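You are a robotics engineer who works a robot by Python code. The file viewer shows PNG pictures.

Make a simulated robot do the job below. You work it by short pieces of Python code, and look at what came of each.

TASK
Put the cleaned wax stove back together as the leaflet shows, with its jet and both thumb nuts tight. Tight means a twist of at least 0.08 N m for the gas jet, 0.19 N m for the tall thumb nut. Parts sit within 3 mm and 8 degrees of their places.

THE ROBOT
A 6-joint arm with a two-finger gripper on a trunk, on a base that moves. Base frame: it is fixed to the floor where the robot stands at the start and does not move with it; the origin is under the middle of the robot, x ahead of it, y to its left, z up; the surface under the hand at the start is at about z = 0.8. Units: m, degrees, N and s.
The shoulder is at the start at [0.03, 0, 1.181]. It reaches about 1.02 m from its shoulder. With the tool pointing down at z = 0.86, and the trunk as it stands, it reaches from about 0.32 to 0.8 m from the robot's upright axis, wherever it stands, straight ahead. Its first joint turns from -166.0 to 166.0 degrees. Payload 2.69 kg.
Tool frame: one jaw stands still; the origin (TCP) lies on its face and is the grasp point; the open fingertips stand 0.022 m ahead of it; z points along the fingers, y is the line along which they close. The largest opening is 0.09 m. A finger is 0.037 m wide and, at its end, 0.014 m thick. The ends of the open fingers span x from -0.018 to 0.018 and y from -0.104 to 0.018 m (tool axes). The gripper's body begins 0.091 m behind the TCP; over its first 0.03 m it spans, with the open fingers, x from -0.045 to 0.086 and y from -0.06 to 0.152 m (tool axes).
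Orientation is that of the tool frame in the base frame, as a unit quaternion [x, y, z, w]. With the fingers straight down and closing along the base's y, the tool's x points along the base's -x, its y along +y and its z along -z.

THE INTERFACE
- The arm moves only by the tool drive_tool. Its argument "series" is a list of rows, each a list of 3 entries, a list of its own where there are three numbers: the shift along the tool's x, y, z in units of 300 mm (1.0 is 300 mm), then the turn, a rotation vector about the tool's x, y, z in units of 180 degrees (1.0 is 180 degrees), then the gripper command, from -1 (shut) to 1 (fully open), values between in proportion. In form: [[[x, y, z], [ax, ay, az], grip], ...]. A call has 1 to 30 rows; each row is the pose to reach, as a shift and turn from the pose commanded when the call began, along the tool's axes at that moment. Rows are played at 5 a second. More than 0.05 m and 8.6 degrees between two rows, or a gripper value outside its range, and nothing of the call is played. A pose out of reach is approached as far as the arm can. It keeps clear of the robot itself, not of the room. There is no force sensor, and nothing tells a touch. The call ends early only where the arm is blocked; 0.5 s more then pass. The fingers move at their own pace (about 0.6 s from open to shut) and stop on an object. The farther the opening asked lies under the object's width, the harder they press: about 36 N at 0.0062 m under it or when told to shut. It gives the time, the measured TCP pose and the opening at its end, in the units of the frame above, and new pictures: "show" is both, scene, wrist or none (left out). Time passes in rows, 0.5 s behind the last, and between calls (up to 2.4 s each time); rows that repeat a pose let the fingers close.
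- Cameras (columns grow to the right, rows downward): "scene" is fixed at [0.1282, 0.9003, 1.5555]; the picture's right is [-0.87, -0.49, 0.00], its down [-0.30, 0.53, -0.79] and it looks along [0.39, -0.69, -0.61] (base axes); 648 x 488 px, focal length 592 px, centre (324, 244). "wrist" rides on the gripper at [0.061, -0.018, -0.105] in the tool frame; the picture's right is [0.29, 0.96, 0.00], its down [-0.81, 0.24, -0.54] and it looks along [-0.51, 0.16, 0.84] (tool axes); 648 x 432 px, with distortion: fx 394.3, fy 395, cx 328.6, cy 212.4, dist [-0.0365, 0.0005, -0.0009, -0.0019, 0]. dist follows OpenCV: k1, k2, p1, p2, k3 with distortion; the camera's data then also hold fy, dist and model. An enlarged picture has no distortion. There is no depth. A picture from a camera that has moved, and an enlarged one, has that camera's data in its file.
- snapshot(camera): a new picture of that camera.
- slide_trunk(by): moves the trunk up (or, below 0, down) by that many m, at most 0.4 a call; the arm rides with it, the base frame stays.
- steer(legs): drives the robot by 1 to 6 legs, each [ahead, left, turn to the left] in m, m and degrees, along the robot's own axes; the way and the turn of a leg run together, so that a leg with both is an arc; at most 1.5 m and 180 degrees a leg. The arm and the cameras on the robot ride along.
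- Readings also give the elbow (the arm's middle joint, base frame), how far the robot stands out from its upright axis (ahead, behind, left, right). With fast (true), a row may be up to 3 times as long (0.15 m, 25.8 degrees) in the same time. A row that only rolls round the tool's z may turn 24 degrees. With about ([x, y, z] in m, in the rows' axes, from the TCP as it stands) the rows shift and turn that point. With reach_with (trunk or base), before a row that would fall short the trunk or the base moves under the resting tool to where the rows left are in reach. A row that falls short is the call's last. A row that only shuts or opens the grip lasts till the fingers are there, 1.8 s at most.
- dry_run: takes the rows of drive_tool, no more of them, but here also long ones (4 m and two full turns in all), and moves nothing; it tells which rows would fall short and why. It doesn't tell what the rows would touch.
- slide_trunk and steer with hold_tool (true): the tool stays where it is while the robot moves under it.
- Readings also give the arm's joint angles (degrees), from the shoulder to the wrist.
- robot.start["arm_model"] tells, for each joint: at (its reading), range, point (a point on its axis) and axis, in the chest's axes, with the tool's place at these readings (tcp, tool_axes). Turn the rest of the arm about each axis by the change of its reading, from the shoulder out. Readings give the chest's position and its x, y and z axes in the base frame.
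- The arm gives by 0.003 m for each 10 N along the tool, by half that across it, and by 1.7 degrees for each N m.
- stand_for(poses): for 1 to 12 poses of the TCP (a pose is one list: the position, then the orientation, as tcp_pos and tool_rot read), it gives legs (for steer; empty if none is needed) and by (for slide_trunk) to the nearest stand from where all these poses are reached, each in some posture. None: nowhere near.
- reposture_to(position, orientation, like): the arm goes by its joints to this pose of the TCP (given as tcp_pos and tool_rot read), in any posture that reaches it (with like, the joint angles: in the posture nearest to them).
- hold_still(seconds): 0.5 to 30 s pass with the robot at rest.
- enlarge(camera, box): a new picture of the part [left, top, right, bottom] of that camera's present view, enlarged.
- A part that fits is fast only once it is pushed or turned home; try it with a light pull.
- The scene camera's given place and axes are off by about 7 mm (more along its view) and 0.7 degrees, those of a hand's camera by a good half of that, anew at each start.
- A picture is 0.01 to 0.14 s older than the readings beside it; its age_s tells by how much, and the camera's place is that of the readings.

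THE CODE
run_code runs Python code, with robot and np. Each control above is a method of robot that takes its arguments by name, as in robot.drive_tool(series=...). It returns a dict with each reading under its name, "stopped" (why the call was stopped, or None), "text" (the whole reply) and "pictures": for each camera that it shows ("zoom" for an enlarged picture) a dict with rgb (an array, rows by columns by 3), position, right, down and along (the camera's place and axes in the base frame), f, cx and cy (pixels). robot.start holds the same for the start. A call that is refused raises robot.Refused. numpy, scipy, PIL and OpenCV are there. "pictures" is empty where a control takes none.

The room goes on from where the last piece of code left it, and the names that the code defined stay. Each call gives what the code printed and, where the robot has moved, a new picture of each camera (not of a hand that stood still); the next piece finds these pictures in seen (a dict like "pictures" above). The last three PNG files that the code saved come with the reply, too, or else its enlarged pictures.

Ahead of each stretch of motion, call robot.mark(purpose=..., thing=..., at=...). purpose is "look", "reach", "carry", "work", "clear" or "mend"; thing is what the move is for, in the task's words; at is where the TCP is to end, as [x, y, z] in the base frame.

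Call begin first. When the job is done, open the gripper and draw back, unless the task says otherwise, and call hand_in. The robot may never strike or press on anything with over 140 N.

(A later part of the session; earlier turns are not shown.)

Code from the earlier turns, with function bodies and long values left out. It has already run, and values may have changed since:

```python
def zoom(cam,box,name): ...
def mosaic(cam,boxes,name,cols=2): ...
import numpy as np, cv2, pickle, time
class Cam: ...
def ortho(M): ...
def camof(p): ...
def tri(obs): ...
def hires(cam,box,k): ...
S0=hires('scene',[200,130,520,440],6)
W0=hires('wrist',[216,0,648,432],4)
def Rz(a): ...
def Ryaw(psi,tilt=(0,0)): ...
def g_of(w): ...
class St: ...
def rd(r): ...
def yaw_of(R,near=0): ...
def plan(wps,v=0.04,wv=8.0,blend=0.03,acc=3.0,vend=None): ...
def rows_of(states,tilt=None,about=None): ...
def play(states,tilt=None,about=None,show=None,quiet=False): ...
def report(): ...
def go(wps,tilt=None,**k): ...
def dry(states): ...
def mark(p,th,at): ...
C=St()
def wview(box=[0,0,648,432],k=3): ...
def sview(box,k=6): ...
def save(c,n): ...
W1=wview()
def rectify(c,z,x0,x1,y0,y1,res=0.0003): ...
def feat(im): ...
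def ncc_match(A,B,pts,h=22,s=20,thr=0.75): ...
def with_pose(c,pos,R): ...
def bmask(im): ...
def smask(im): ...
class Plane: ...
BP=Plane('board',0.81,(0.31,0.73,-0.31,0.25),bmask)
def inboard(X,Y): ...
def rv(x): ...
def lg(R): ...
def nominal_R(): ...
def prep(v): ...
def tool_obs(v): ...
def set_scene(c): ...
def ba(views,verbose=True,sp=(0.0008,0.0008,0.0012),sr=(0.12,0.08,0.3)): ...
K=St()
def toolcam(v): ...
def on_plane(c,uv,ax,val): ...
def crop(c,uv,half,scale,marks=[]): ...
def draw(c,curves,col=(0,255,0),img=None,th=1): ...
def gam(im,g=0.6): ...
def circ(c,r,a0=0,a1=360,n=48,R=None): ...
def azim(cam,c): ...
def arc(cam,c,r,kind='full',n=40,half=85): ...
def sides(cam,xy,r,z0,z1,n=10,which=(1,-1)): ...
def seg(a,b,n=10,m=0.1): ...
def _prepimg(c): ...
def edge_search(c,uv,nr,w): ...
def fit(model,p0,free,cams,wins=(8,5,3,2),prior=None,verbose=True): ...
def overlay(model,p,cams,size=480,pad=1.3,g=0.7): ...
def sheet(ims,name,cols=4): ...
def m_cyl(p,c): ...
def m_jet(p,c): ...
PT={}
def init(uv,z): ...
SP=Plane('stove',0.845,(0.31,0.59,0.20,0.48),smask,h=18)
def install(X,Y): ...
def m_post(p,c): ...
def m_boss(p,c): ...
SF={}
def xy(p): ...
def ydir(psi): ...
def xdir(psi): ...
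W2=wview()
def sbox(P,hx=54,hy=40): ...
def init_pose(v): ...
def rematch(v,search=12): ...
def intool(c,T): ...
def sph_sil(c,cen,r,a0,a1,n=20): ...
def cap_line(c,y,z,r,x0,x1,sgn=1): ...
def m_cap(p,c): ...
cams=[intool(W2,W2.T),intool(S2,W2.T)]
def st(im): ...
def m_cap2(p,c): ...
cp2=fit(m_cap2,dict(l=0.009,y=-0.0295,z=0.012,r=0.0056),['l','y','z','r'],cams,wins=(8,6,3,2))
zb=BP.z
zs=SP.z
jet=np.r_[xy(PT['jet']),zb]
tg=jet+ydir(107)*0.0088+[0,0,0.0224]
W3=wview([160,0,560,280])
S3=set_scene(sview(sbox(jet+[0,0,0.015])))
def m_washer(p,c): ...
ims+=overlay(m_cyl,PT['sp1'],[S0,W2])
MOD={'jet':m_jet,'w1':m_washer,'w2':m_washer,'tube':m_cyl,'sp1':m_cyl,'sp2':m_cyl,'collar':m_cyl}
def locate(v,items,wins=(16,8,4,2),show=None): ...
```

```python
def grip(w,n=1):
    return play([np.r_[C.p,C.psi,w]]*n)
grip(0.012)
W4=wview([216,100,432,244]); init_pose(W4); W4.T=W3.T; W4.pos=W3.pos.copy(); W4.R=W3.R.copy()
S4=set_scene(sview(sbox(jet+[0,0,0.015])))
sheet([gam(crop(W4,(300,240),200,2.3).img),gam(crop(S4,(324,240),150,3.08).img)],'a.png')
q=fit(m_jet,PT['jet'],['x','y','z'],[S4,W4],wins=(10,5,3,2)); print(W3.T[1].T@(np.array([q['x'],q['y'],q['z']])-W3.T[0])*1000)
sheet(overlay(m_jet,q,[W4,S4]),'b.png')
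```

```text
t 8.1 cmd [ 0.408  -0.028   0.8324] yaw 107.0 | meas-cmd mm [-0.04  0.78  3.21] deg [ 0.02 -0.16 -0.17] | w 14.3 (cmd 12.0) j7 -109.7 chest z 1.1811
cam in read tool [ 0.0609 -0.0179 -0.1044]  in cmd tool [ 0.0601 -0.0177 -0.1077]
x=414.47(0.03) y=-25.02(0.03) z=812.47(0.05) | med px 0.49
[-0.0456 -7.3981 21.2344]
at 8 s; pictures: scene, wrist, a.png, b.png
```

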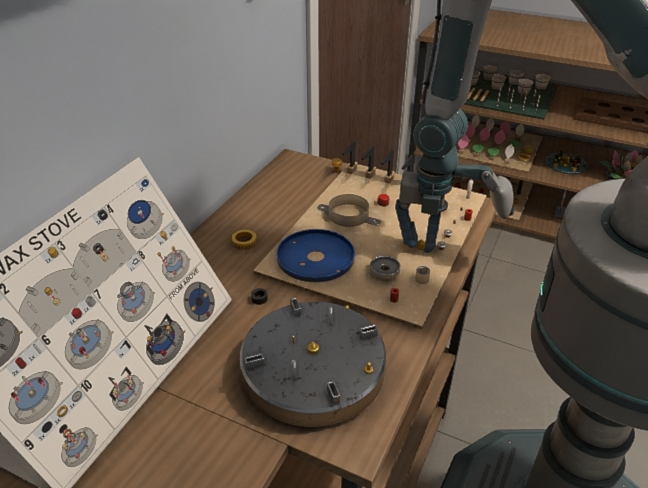

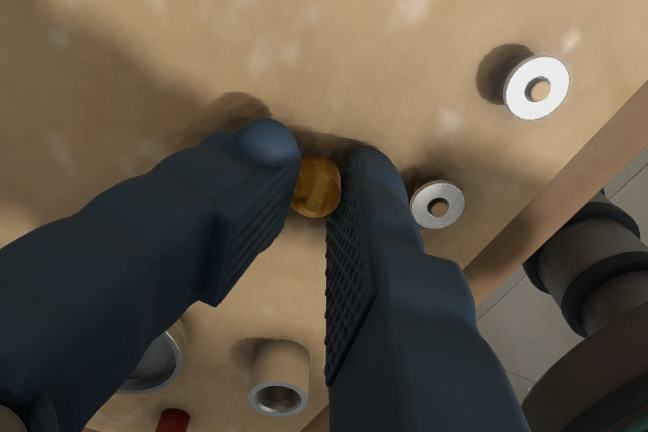

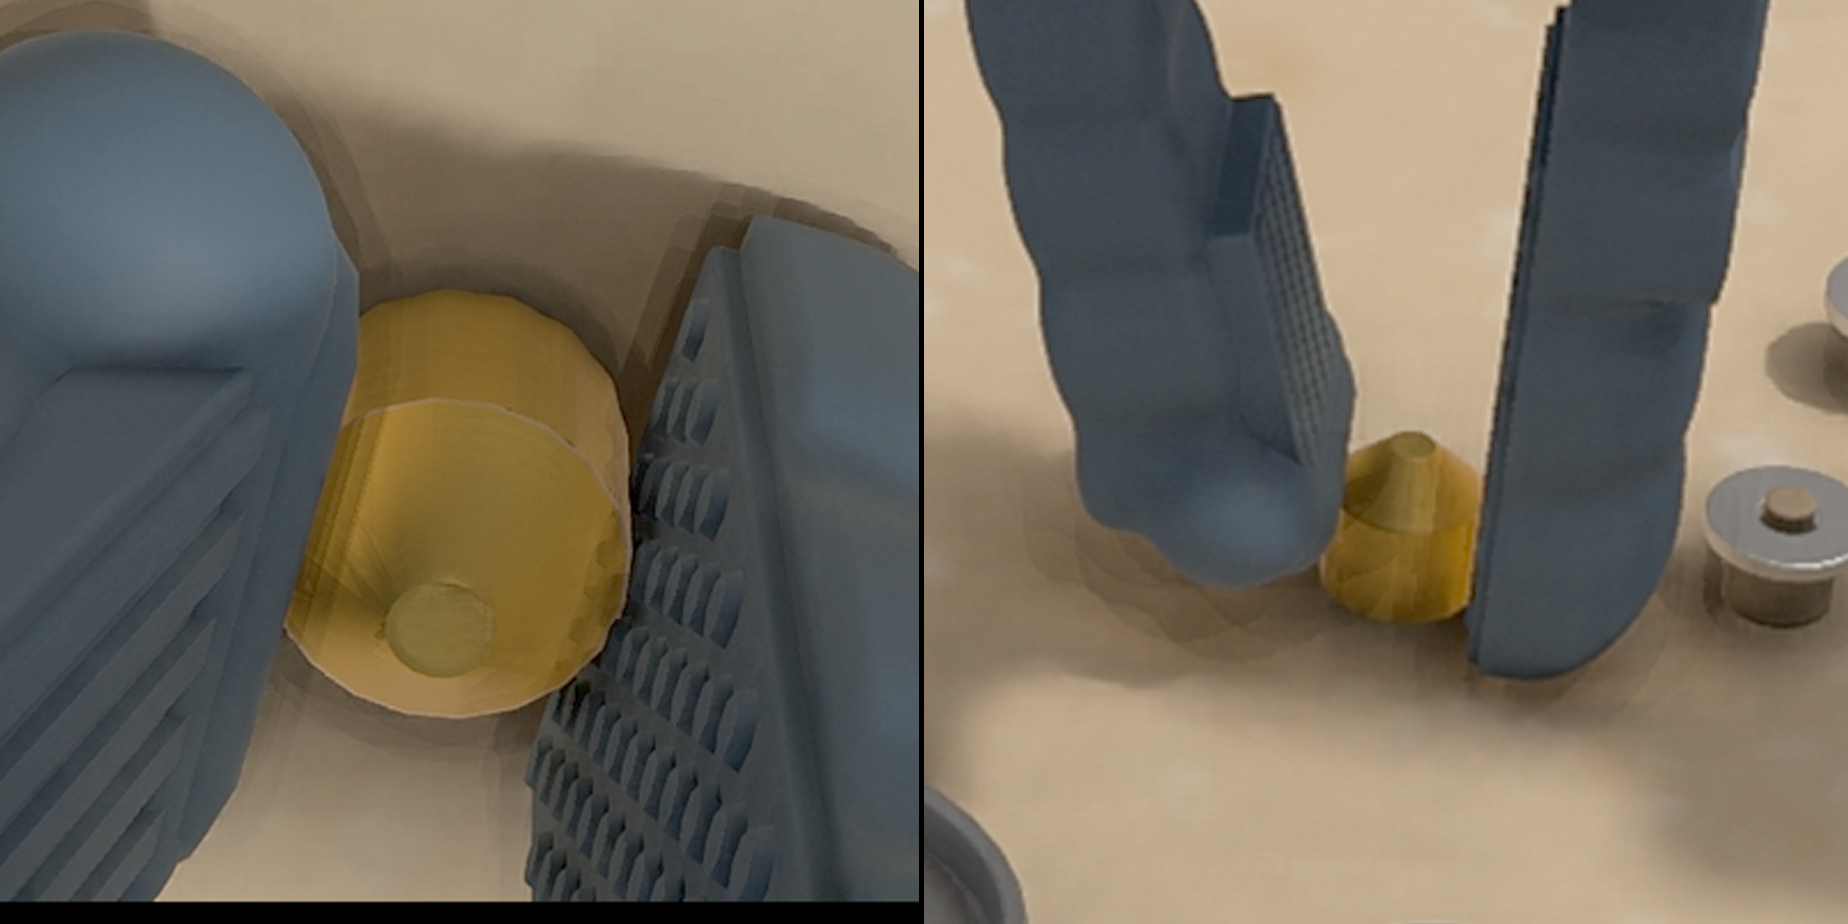

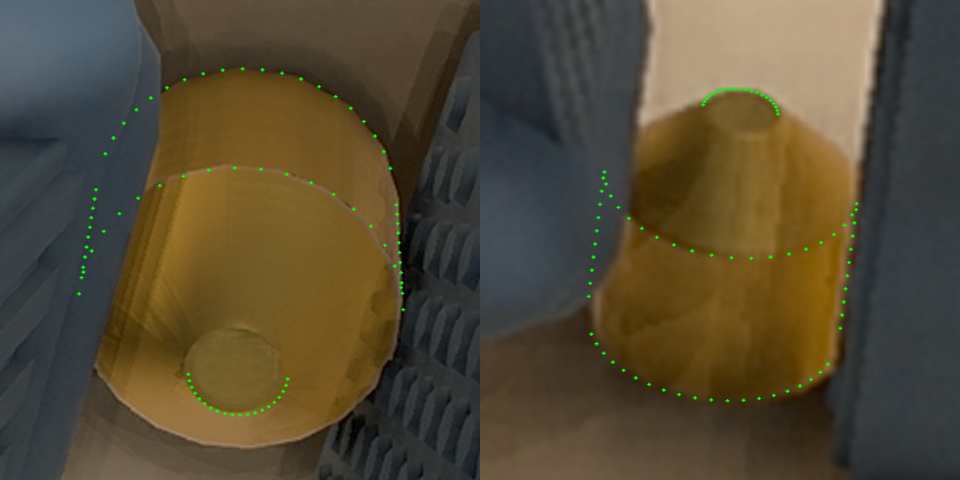

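```python
mark('carry','gas jet',[0.4435,0.3425,0.8765])
go([(C.p+[0,0,0.012],107,0.012,0.01),(C.p+[0,0.004,0.045],107,0.012,0.025)],acc=2)
W5=wview([216,100,432,244]); init_pose(W5)
S5=set_scene(sview(sbox(C.p+[0.008,0,-0.01])))
sheet([gam(crop(W5,(300,240),200,2.3).img),gam(crop(S5,(324,240),150,3.08).img)],'a.png')
```

```text
t 9.3 cmd [ 0.408  -0.024   0.8774] yaw 107.0 | meas-cmd mm [-0.24  1.08  1.51] deg [-0.2  -0.28 -0.17] | w 14.3 (cmd 12.0) j7 -109.8 chest z 1.1811
cam in read tool [ 0.0619 -0.0185 -0.1059]  in cmd tool [ 0.0603 -0.018  -0.1078]
at 9 s; pictures: scene, wrist, a.png
```

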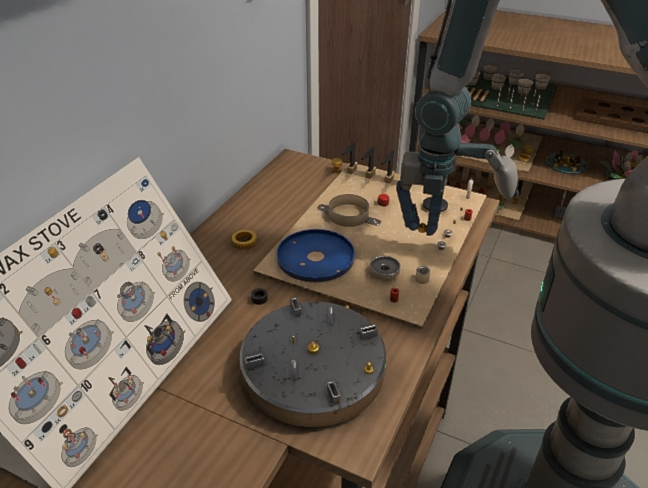

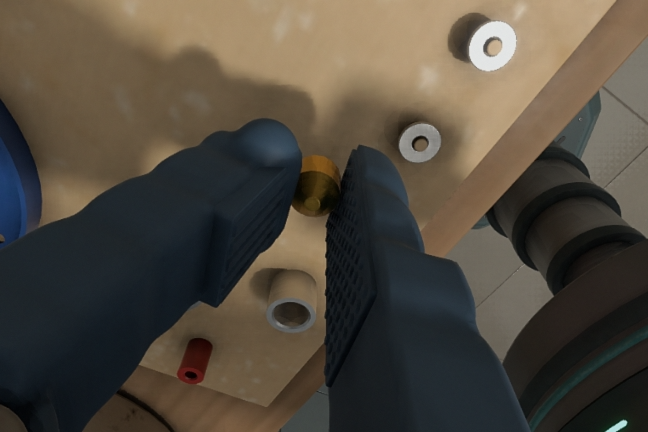

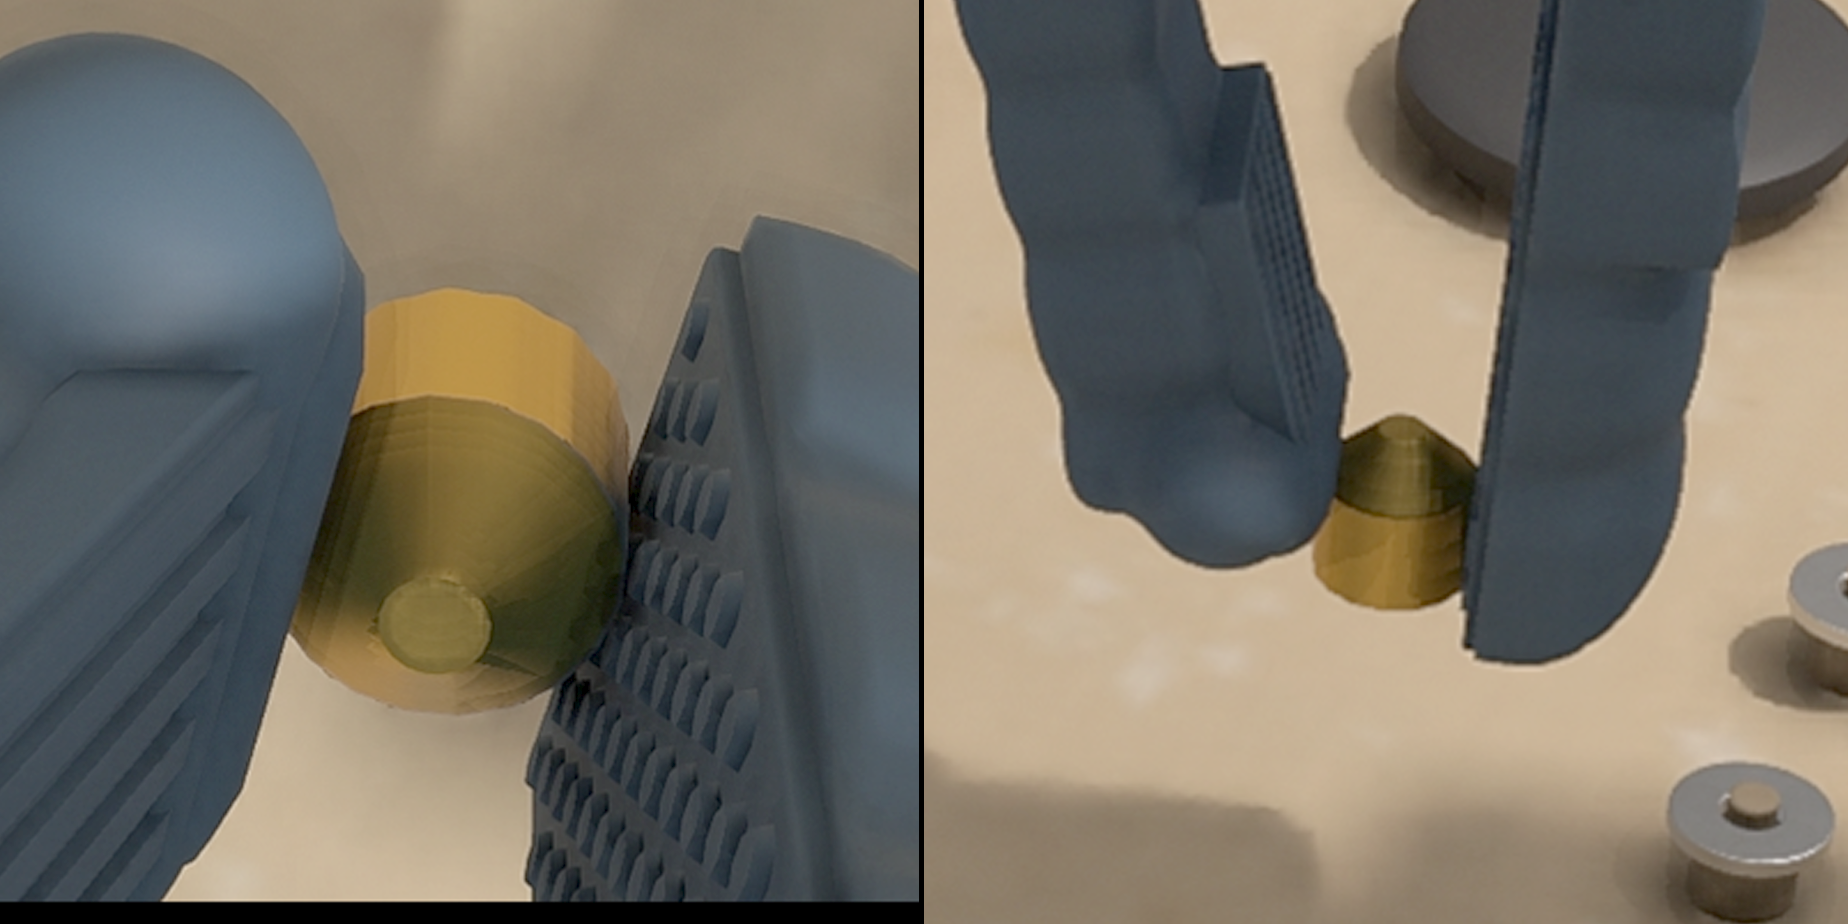

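```python
ctr=(xy(SF['s1'])+xy(SF['s2']))/2
tg=np.r_[ctr,0]+ydir(121)*0.0076+[0,0,zs+0.0175+0.025+0.0225]
C.err=np.array([-0.0007,0.0007,0.0014])
go([(np.array([0.418,0.10,0.935]),112,0.012),(np.array([0.44,0.31,0.935]),121,0.012),(tg-C.err,121,0.012,0.02)])
W6=wview(); init_pose(W6); rematch(W6)
S6=set_scene(sview(sbox(np.r_[ctr,zs+0.03])))
save(W6,'a.png'); save(gam(crop(S6,(324,240),(324,240),2).img),'b.png')
```

```text
t 12.7 cmd [0.4448 0.3422 0.9093] yaw 121.0 | meas-cmd mm [ 0.66 -0.39  0.83] deg [ 0.11  0.2  -0.23] | w 13.6 (cmd 12.0) j7 -81.5 chest z 1.1809
cam in read tool [ 0.061  -0.0163 -0.1062]  in cmd tool [ 0.0621 -0.0166 -0.1068]
{'board': 0, 'stove': 17}
at 13 s; pictures: scene, wrist, a.png, b.png
```

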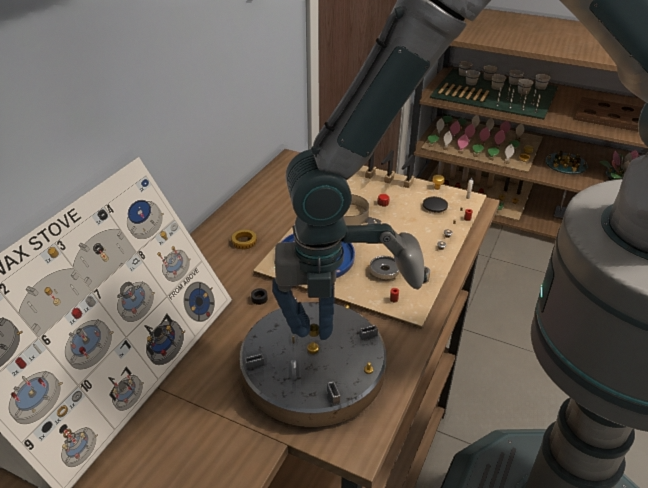

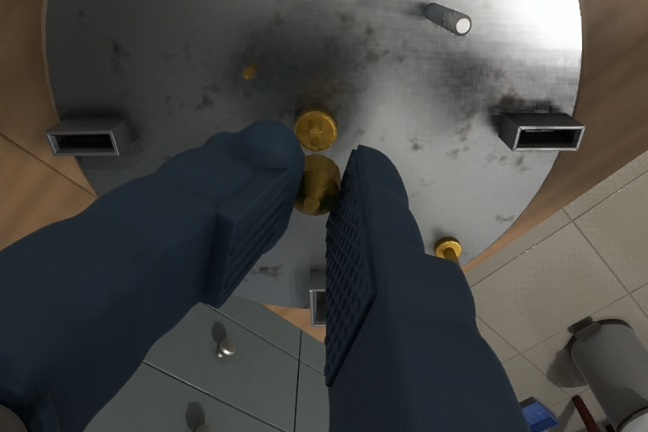

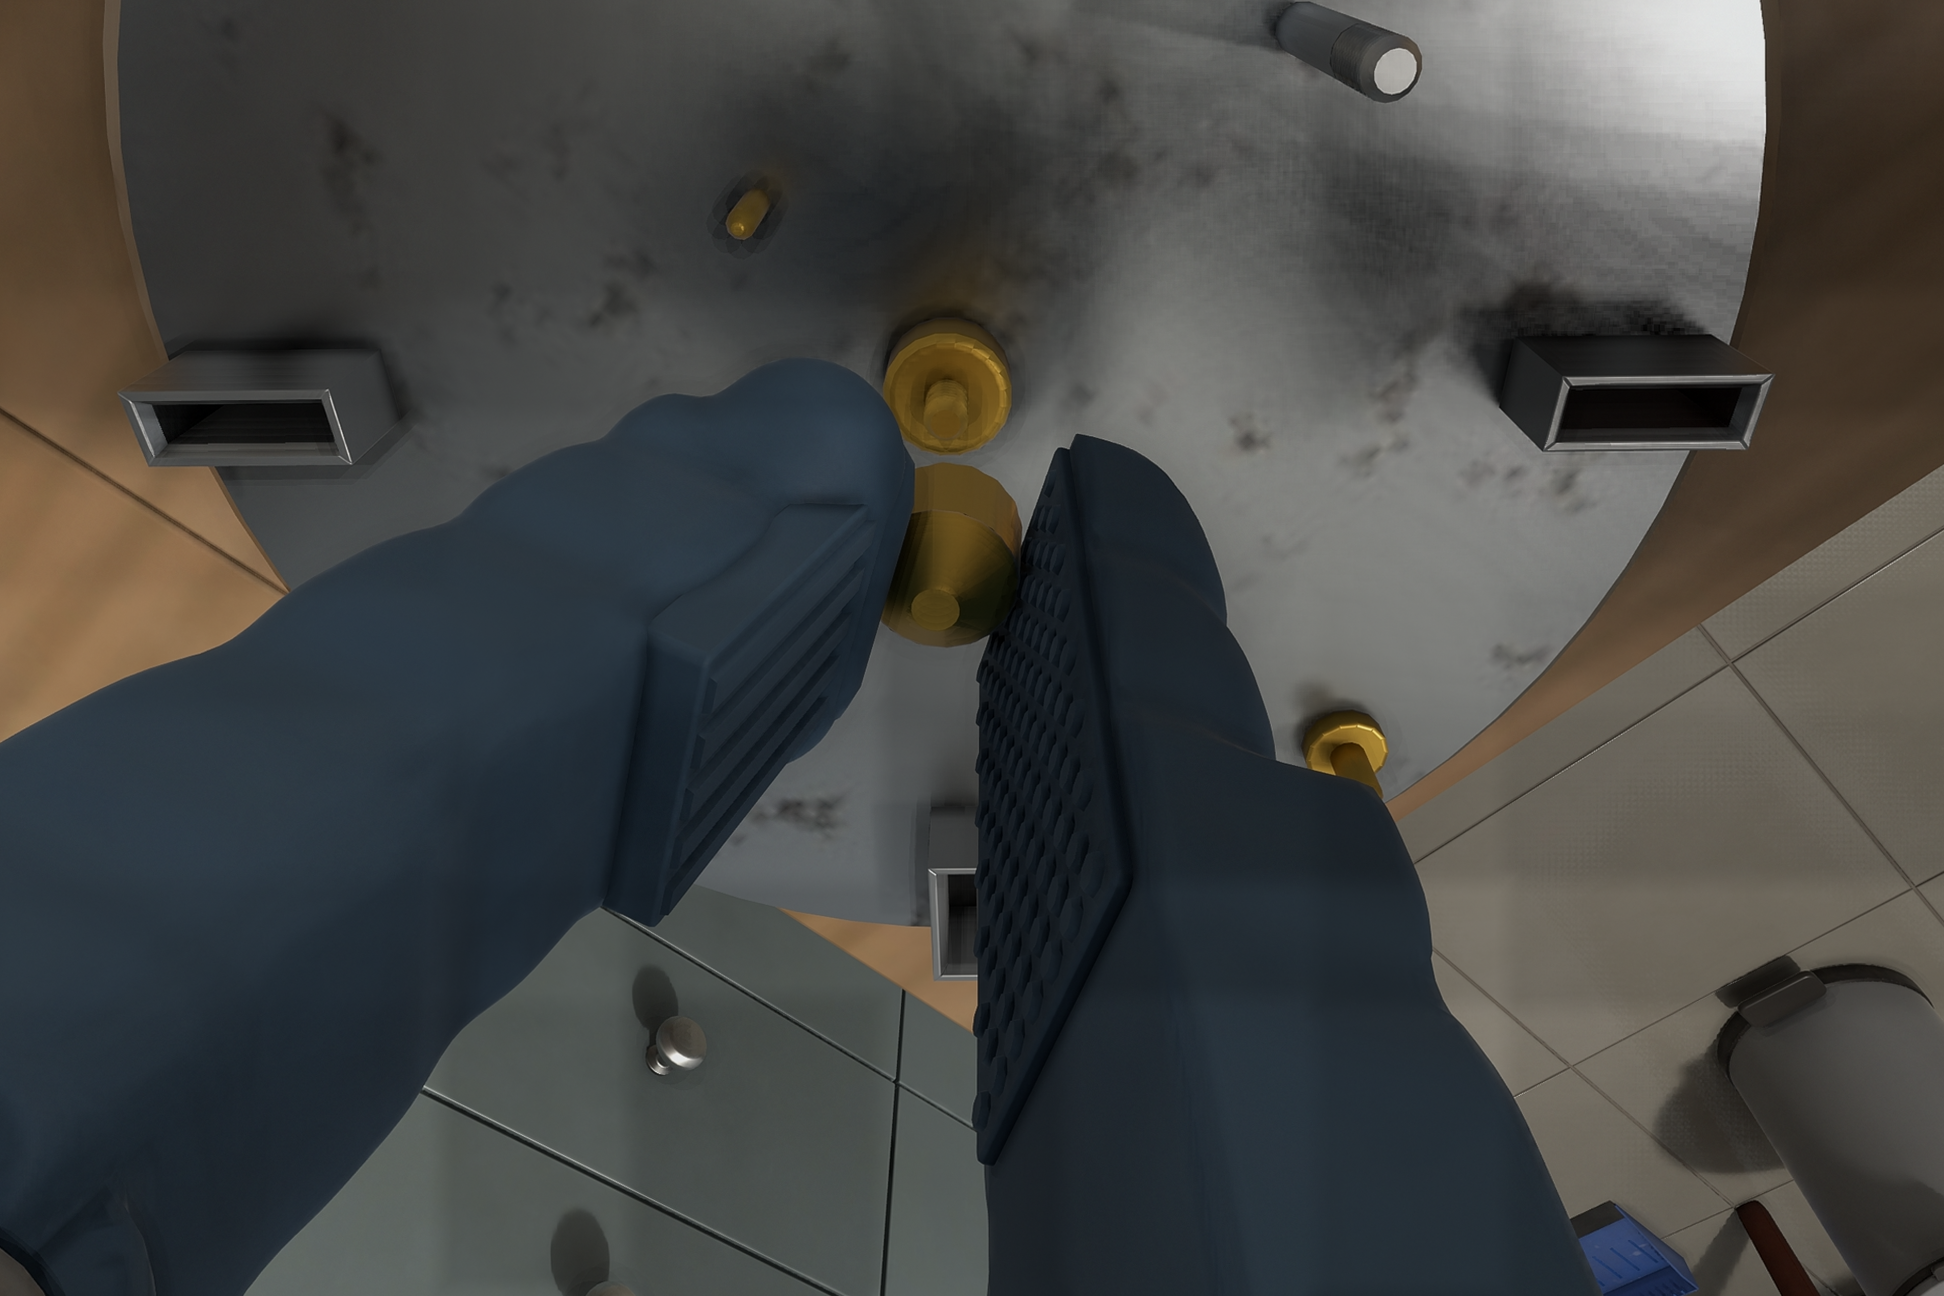

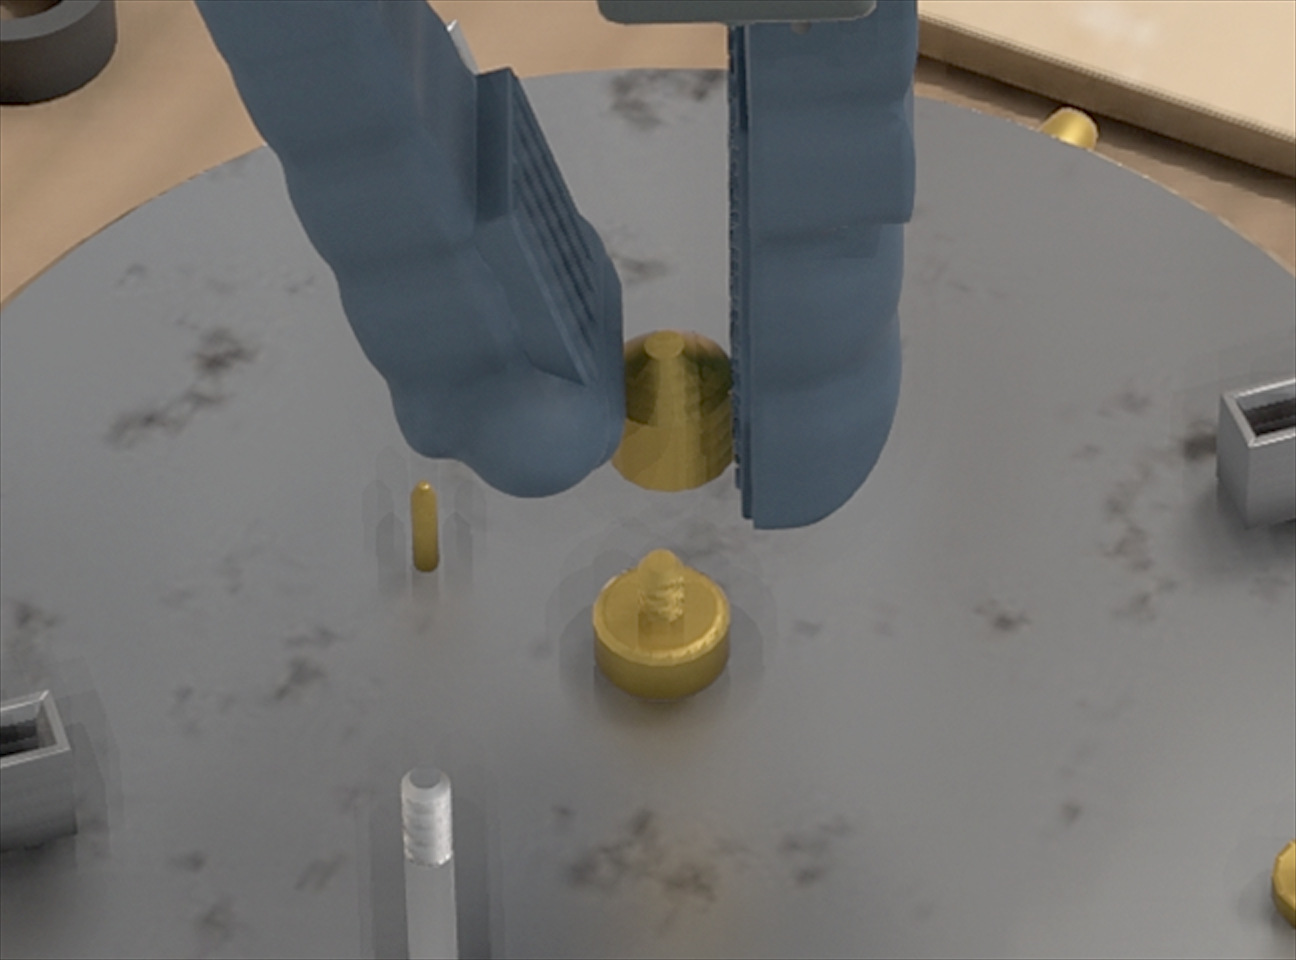

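```python
VB=[W0,W1,W2,W6]
K.spts.update({'s1top':np.array((783.5,1060.5)),'pintop':np.array((560.,1239)),
 'A1':np.array((957.3,1190.3)),'A2':np.array((1052.5,1170.7)),'A3':np.array((1068.3,1194.5)),'A4':np.array((973,1219)),
 'B1':np.array((268.5,1366)),'B2':np.array((373.5,1341.5)),'B3':np.array((383,1370)),'B4':np.array((277,1395))})
ims=[crop(S0,K.spts[n],14,10).img for n in('A1','A2','A3','A4','B1','B2','B3','B4')]
ims+=[crop(W6,uv,14,10).img for uv in[(1546,450),(1747,449),(1775,374),(1563,376),(150,466),(352,464),(330,388),(119,394)]]
for i in ims: cv2.drawMarker(i,(140,140),(0,255,0),cv2.MARKER_CROSS,9,1)
sheet([gam(i) for i in ims],'a.png')
```

```text
at 13 s; pictures: a.png
```

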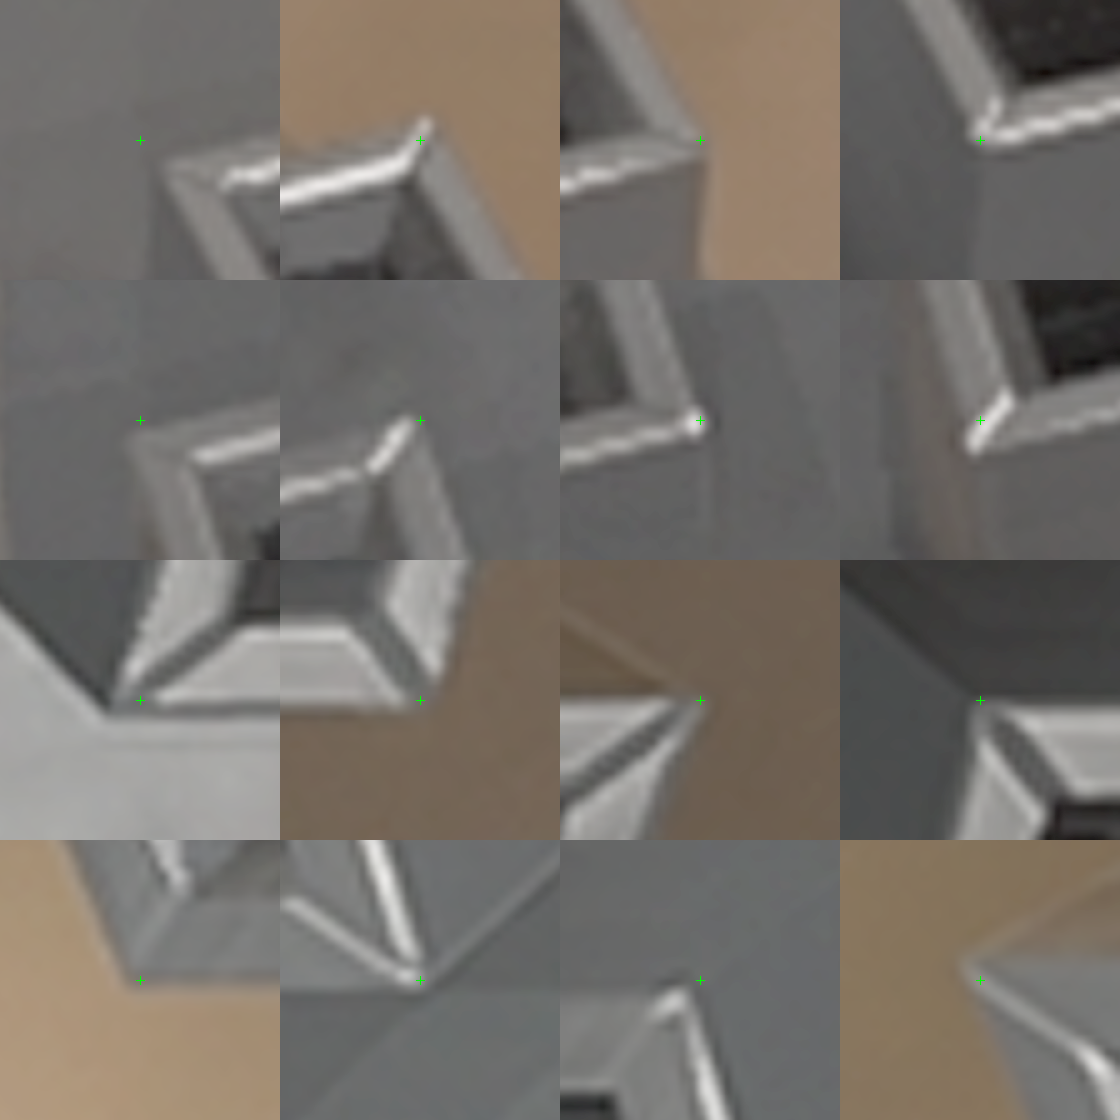

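```python
for n,a,b in [('A1',(959,1192),(1563,376)),('A2',(1052.8,1167.8),(1775,374)),('A3',(1068.8,1195),(1747.5,450.5)),('A4',(973,1219.5),(1543,450.5)),
  ('B1',(266.8,1367.2),(117,391.5)),('B2',(372.2,1340.7),(328.5,389)),('B3',(383.3,1370.8),(352.5,465)),('B4',(276,1398),(148.7,467)),('s1top',(783.5,1060.5),(1395.5,71)),('pintop',(560,1239),(738,229.5))]:
    K.spts[n]=np.array(a,float); W6.pts[n]=np.array(b,float)
ba(VB); rematch(W6,6); ba(VB); zb=BP.z; zs=SP.z; set_scene(S6)
print({k:(v*1000).round(1) for k,v in K.FP.items() if k in W6.pts})
def posed(m):
    def model(p,c):
        R=rv(np.radians([p.get('ax',0),p.get('ay',0),0]))@Rz(p.get('az',0)); o=np.array([p['x'],p['y'],p['z']])
        cc=with_pose(c,R.T@(c.pos-o),R.T@c.R)
        return [o+P@R.T for P in m(dict(p,x=0,y=0,z=0),cc)]
    return model
def m_jet_held(p,c):
    return [arc(c,(0,0,p['h']),p['r'],'front',half=45),arc(c,(0,0,0),p['r'],'front',half=45),arc(c,(0,0,p['H']),p['rt']),arc(c,(0,0,p['h']),p['r'],'back',half=35)][:4 if c.kind=='wrist' else 3]
o=W6.T[0]+W6.T[1]@[0,-0.0074,0.0225]
q=fit(posed(m_jet_held),dict(PT['jet'],x=o[0],y=o[1],z=o[2],ax=0,ay=0),['x','y','z','ax','ay'],[W6,S6],wins=(10,6,3,2))
ims=overlay(posed(m_jet_held),q,[W6,S6],pad=1.6)
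print('in tool',W6.T[1].T@(np.array([q['x'],q['y'],q['z']])-W6.T[0])*1000, W6.T[1].T@[q['ax'],q['ay'],0])
def m_boss2(p,c):
    xy_=(p['x'],p['y']); z0=p['z']
    return [arc(c,(*xy_,z0),p['R'],'front',half=70),arc(c,(*xy_,z0+p['H']),p['rt'],'back',half=60),arc(c,(*xy_,z0+p['h']),p['r'],'front',half=60),arc(c,(*xy_,z0+p['h']-0.001),p['R'],(100,140)),arc(c,(*xy_,z0+p['h']-0.001),p['R'],(-140,-100))]
SF['boss']=fit(m_boss2,dict(SF['boss'],x=ctr[0],y=ctr[1],z=zs,R=0.0089),['x','y','R','h','H','r'],[S0,W6],wins=(5,3,2)); ims+=overlay(m_boss2,SF['boss'],[W6,S0])
sheet(ims,'a.png')
```

```text
n118 rms 0.12 yaw    0 [-0.8 -0.6  0.6] [ 0.7  0.9 -0.5] [-0.8 -0.6  0.6] [-0.01  0.01  0.02] [ 0.    0.06 -0.03]
n101 rms 0.12 yaw   80 [-0.5  0.5 -0.2] [ 1.  -0.5 -0.6] [-1.3  0.   2.3] [ 0.02 -0.02 -0.02] [-0.17 -0.11  0.14]
n 27 rms 0.15 yaw  107 [ 0.2 -1.1  0.6] [0.3 0.2 0.1] [-1.2  0.1  1.9] [ 0.01  0.06 -0.  ] [ 0.11  0.2  -0.19]
n 27 rms 0.08 yaw  121 [-1.   0.   0.5] [ 0.3  0.8 -0.8] [-0.4 -0.4  1.3] [-0.03  0.01 -0.  ] [ 0.14  0.16 -0.23]
scene d [ 7.6 -6.9 -8.4] [-0.23  0.   -0.73] sd [1.7 1.5 1. ] [0.02 0.02 0.1 ]
mount [ 61.56 -21.63 -99.32] [-0.06  0.04  0.31] sd [0.55 0.53 0.3 ] [0.05 0.04 0.1 ] off [-0.81 -0.18  1.33]
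planes {'board': np.float64(0.8124), 'stove': np.float64(0.8464)} [0.58 0.55]
{'board': 0, 'stove': 17}
n118 rms 0.12 yaw    0 [-0.8 -0.6  0.6] [ 0.7  0.8 -0.5] [-0.8 -0.6  0.6] [-0.01  0.01  0.03] [ 0.    0.06 -0.02]
n101 rms 0.12 yaw   80 [-0.5  0.5 -0.2] [ 1.  -0.5 -0.6] [-1.3  0.   2.3] [ 0.02 -0.02 -0.02] [-0.17 -0.11  0.15]
n 27 rms 0.15 yaw  107 [ 0.2 -1.1  0.6] [0.3 0.2 0.1] [-1.2  0.1  1.9] [ 0.01  0.06 -0.  ] [ 0.11  0.2  -0.19]
n 27 rms 0.08 yaw  121 [-1.   0.   0.5] [ 0.3  0.8 -0.7] [-0.4 -0.4  1.3] [-0.03  0.02 -0.01] [ 0.14  0.16 -0.24]
scene d [ 7.6 -6.9 -8.3] [-0.23  0.01 -0.72] sd [1.7 1.5 1. ] [0.02 0.02 0.1 ]
mount [ 61.56 -21.63 -99.32] [-0.06  0.04  0.31] sd [0.55 0.53 0.3 ] [0.05 0.04 0.1 ] off [-0.81 -0.18  1.33]
planes {'board': np.float64(0.8124), 'stove': np.float64(0.8464)} [0.58 0.55]
{'s1top': array([457.1, 281.3, 886.2]), 'pintop': array([488.9, 346. , 861.2]), 'A1': array([404. , 281.2, 862.3]), 'A2': array([385.8, 261.1, 862.5]), 'A3': array([377.8, 268.2, 862.5]), 'A4': array([396.4, 288.3, 862.3]), 'B1': array([530.4, 420.5, 862.5]), 'B2': array([511.9, 400.1, 862.3]), 'B3': array([504. , 407.3, 862.5]), 'B4': array([522.5, 427.7, 862.5])}
x=451.25(0.07) y=345.57(0.05) z=887.81(0.03) ax=-2.14(0.18) ay=2.09(0.23) | med px 0.26
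in tool [ 0.3195 -7.7687 22.7927] [-2.8934  0.7689  0.0112]
x=450.78(0.03) y=346.99(0.04) R=9.41(0.04) h=7.30(0.13) H=16.00(0.08) r=2.68(0.08) | med px 0.44
at 13 s; pictures: a.png
```

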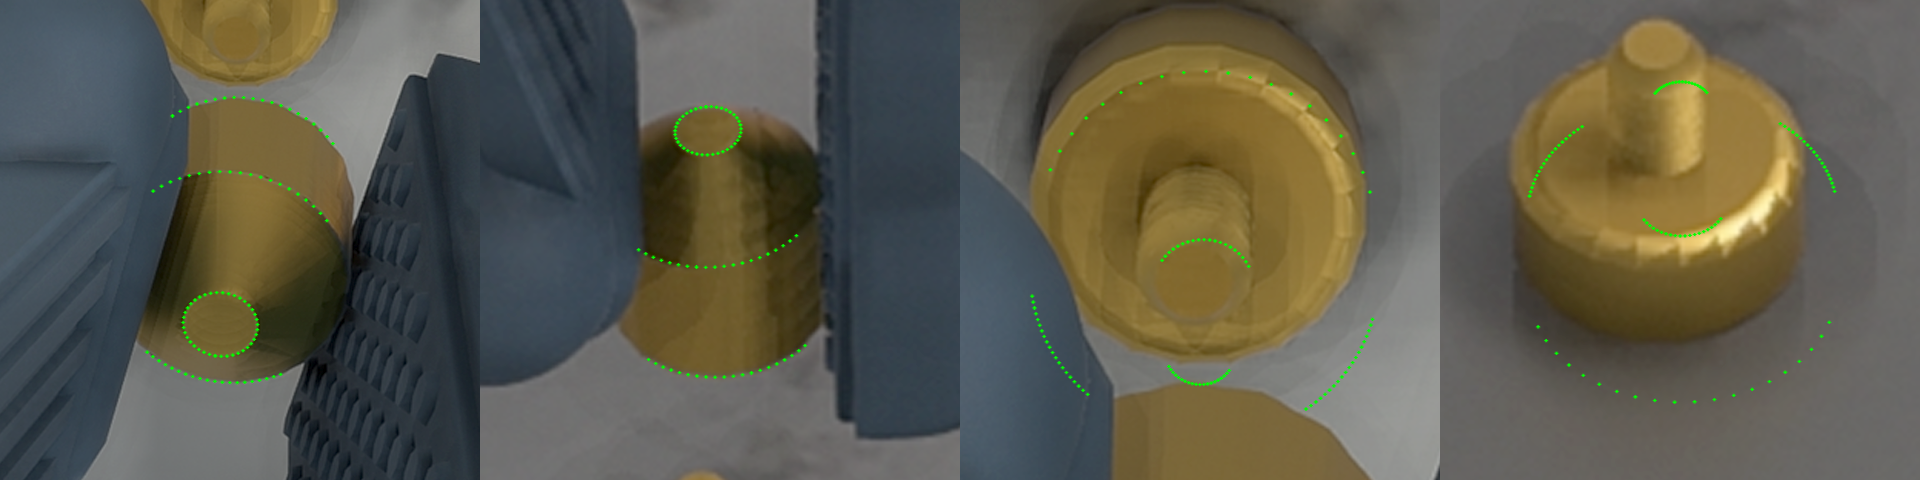

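```python
ims=[]
SF['boss']=fit(m_boss2,dict(SF['boss'],**init((679,1321),zs),R=0.0089,h=0.0083,H=0.0175,r=0.0029,rt=0.002),['x','y','R','h','H','r'],[S0,W6],wins=(5,3,2)); ims+=overlay(m_boss2,SF['boss'],[W6,S0])
SF['pin']=fit(m_post,dict(SF['pin'],**init((561,1277),zs)),['x','y','h','r'],[S0,W6],wins=(4,3,2)); ims+=overlay(m_post,SF['pin'],[W6,S0])
SF['s1']=fit(m_post,dict(SF['s1'],**init((782.5,1165),zs)),['x','y','h','r'],[S0],wins=(4,3,2)); ims+=overlay(m_post,SF['s1'],[W6,S0])
SF['s2']=fit(m_post,dict(SF['s2'],**init((564.5,1491),zs)),['x','y','h','r'],[S0],wins=(4,3,2))
SF['valve']=fit(m_boss,dict(SF['valve'],**init((1011,1444),zs)),['x','y','R','h','H','r'],[S0],wins=(4,3,2)); ims+=overlay(m_boss,SF['valve'],[W6,S0])
sheet(ims,'a.png')
print((xy(SF['s1'])+xy(SF['s2']))/2, np.mean([K.FP[a+b] for a in 'AB' for b in '1234'],0))
```

```text
x=454.06(0.02) y=344.17(0.02) R=8.84(0.02) h=7.77(0.08) H=16.85(0.05) r=2.60(0.04) | med px 0.23
x=488.90(0.02) y=346.39(0.03) h=15.24(0.06) r=1.77(0.02) | med px 0.33
x=457.13(0.07) y=281.38(0.09) h=40.13(0.12) r=2.98(0.05) | med px 0.04
x=450.96(0.07) y=407.26(0.09) h=40.28(0.14) r=2.99(0.05) | med px 0.21
x=360.28(0.05) y=339.79(0.11) R=6.75(0.07) h=4.01(0.17) H=16.32(0.16) r=2.89(0.04) | med px 0.25
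[0.454  0.3443] [0.4541 0.3443 0.8624]
at 13 s; pictures: a.png
```

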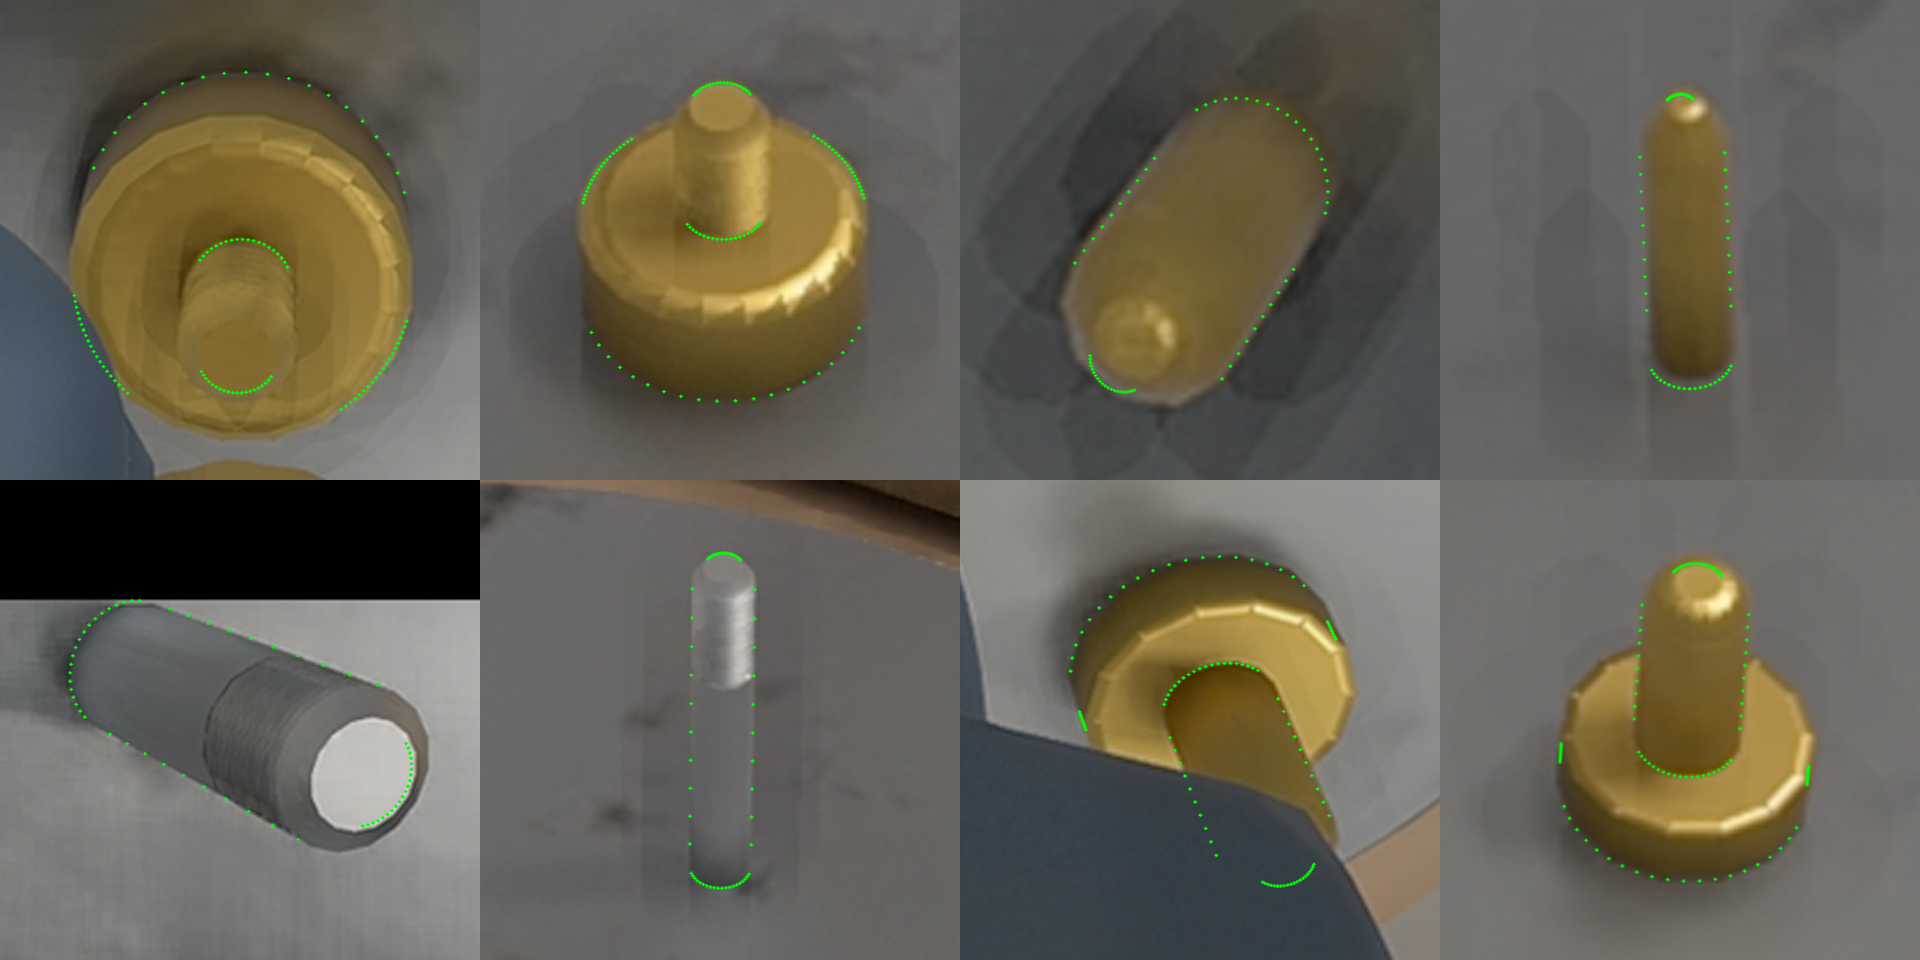

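```python
ctr=np.array([0.45405,0.34425])
d=np.r_[ctr-xy(q),0]; dz=0.8600-q['z']
mark('carry','gas jet',W6.T[0]+d+[0,0,dz])
go([(C.p+d+[0,0,-0.015],121,0.012,0.012),(C.p+d+[0,0,dz],121,0.012,0.004)],acc=2)
def sock_model(p,c):
    out=[]
    for k in range(4):
        R=Rz(p['az']+90*k); o=np.array([p['x'],p['y'],p['z']+p['h']])
        cs=[o+R@[a,b,0] for a,b in[(p['r0'],-p['w']),(p['r1'],-p['w']),(p['r1'],p['w']),(p['r0'],p['w'])]]
        out+=[seg(cs[i],cs[(i+1)%4],10 if i%2==0 else 5) for i in range(4)]
    return out
SF['sock']=fit(sock_model,dict(x=ctr[0],y=ctr[1],z=zs,h=0.016,az=47.8,r0=0.080,r1=0.1075,w=0.0054),['x','y','h','az','r0','r1','w'],[S0,W6],wins=(4,3,2))
W7=wview([0,0,648,290]); init_pose(W7); S7=set_scene(sview(sbox(np.r_[ctr,zs+0.02])))
locate(W7,[(sock_model,SF['sock']),(m_post,SF['pin'])],show='b.png')
o=W7.T[0]+W7.T[1]@[0,-0.0076,0.0225]
q=fit(posed(m_jet_held),dict(PT['jet'],x=o[0],y=o[1],z=o[2],ax=0,ay=0),['x','y','z','ax','ay'],[W7,S7],wins=(10,6,3,2))
print('in tool',W7.T[1].T@(np.array([q['x'],q['y'],q['z']])-W7.T[0])*1000, W7.T[1].T@[q['ax'],q['ay'],0])
sheet(overlay(posed(m_jet_held),q,[W7,S7],pad=2.5,size=800),'a.png')
```

```text
t 14.3 cmd [0.4476 0.3409 0.8815] yaw 121.0 | meas-cmd mm [-1.13 -0.06  1.63] deg [ 0.11  0.2  -0.23] | w 13.6 (cmd 12.0) j7 -81.9 chest z 1.1809
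x=453.91(0.02) y=344.34(0.02) h=15.69(0.04) az=47.78(0.01) r0=80.33(0.04) r1=107.60(0.04) w=5.27(0.02) | med px 0.25
cam in read tool [ 0.0612 -0.0181 -0.1051]  in cmd tool [ 0.0611 -0.017  -0.1065]
dx=0.44(0.02) dy=-0.61(0.02) dz=0.51(0.04) | med px 0.35
true tcp [0.4471 0.3401 0.8835] true-cmd mm [-0.49 -0.76  2.07]
x=453.91(0.07) y=343.78(0.06) z=860.79(0.03) ax=-2.18(0.20) ay=2.30(0.24) | med px 0.26
in tool [ 0.3762 -7.7182 22.7313] [-3.0898  0.6977  0.0093]
at 14 s; pictures: scene, wrist, b.png, a.png
```

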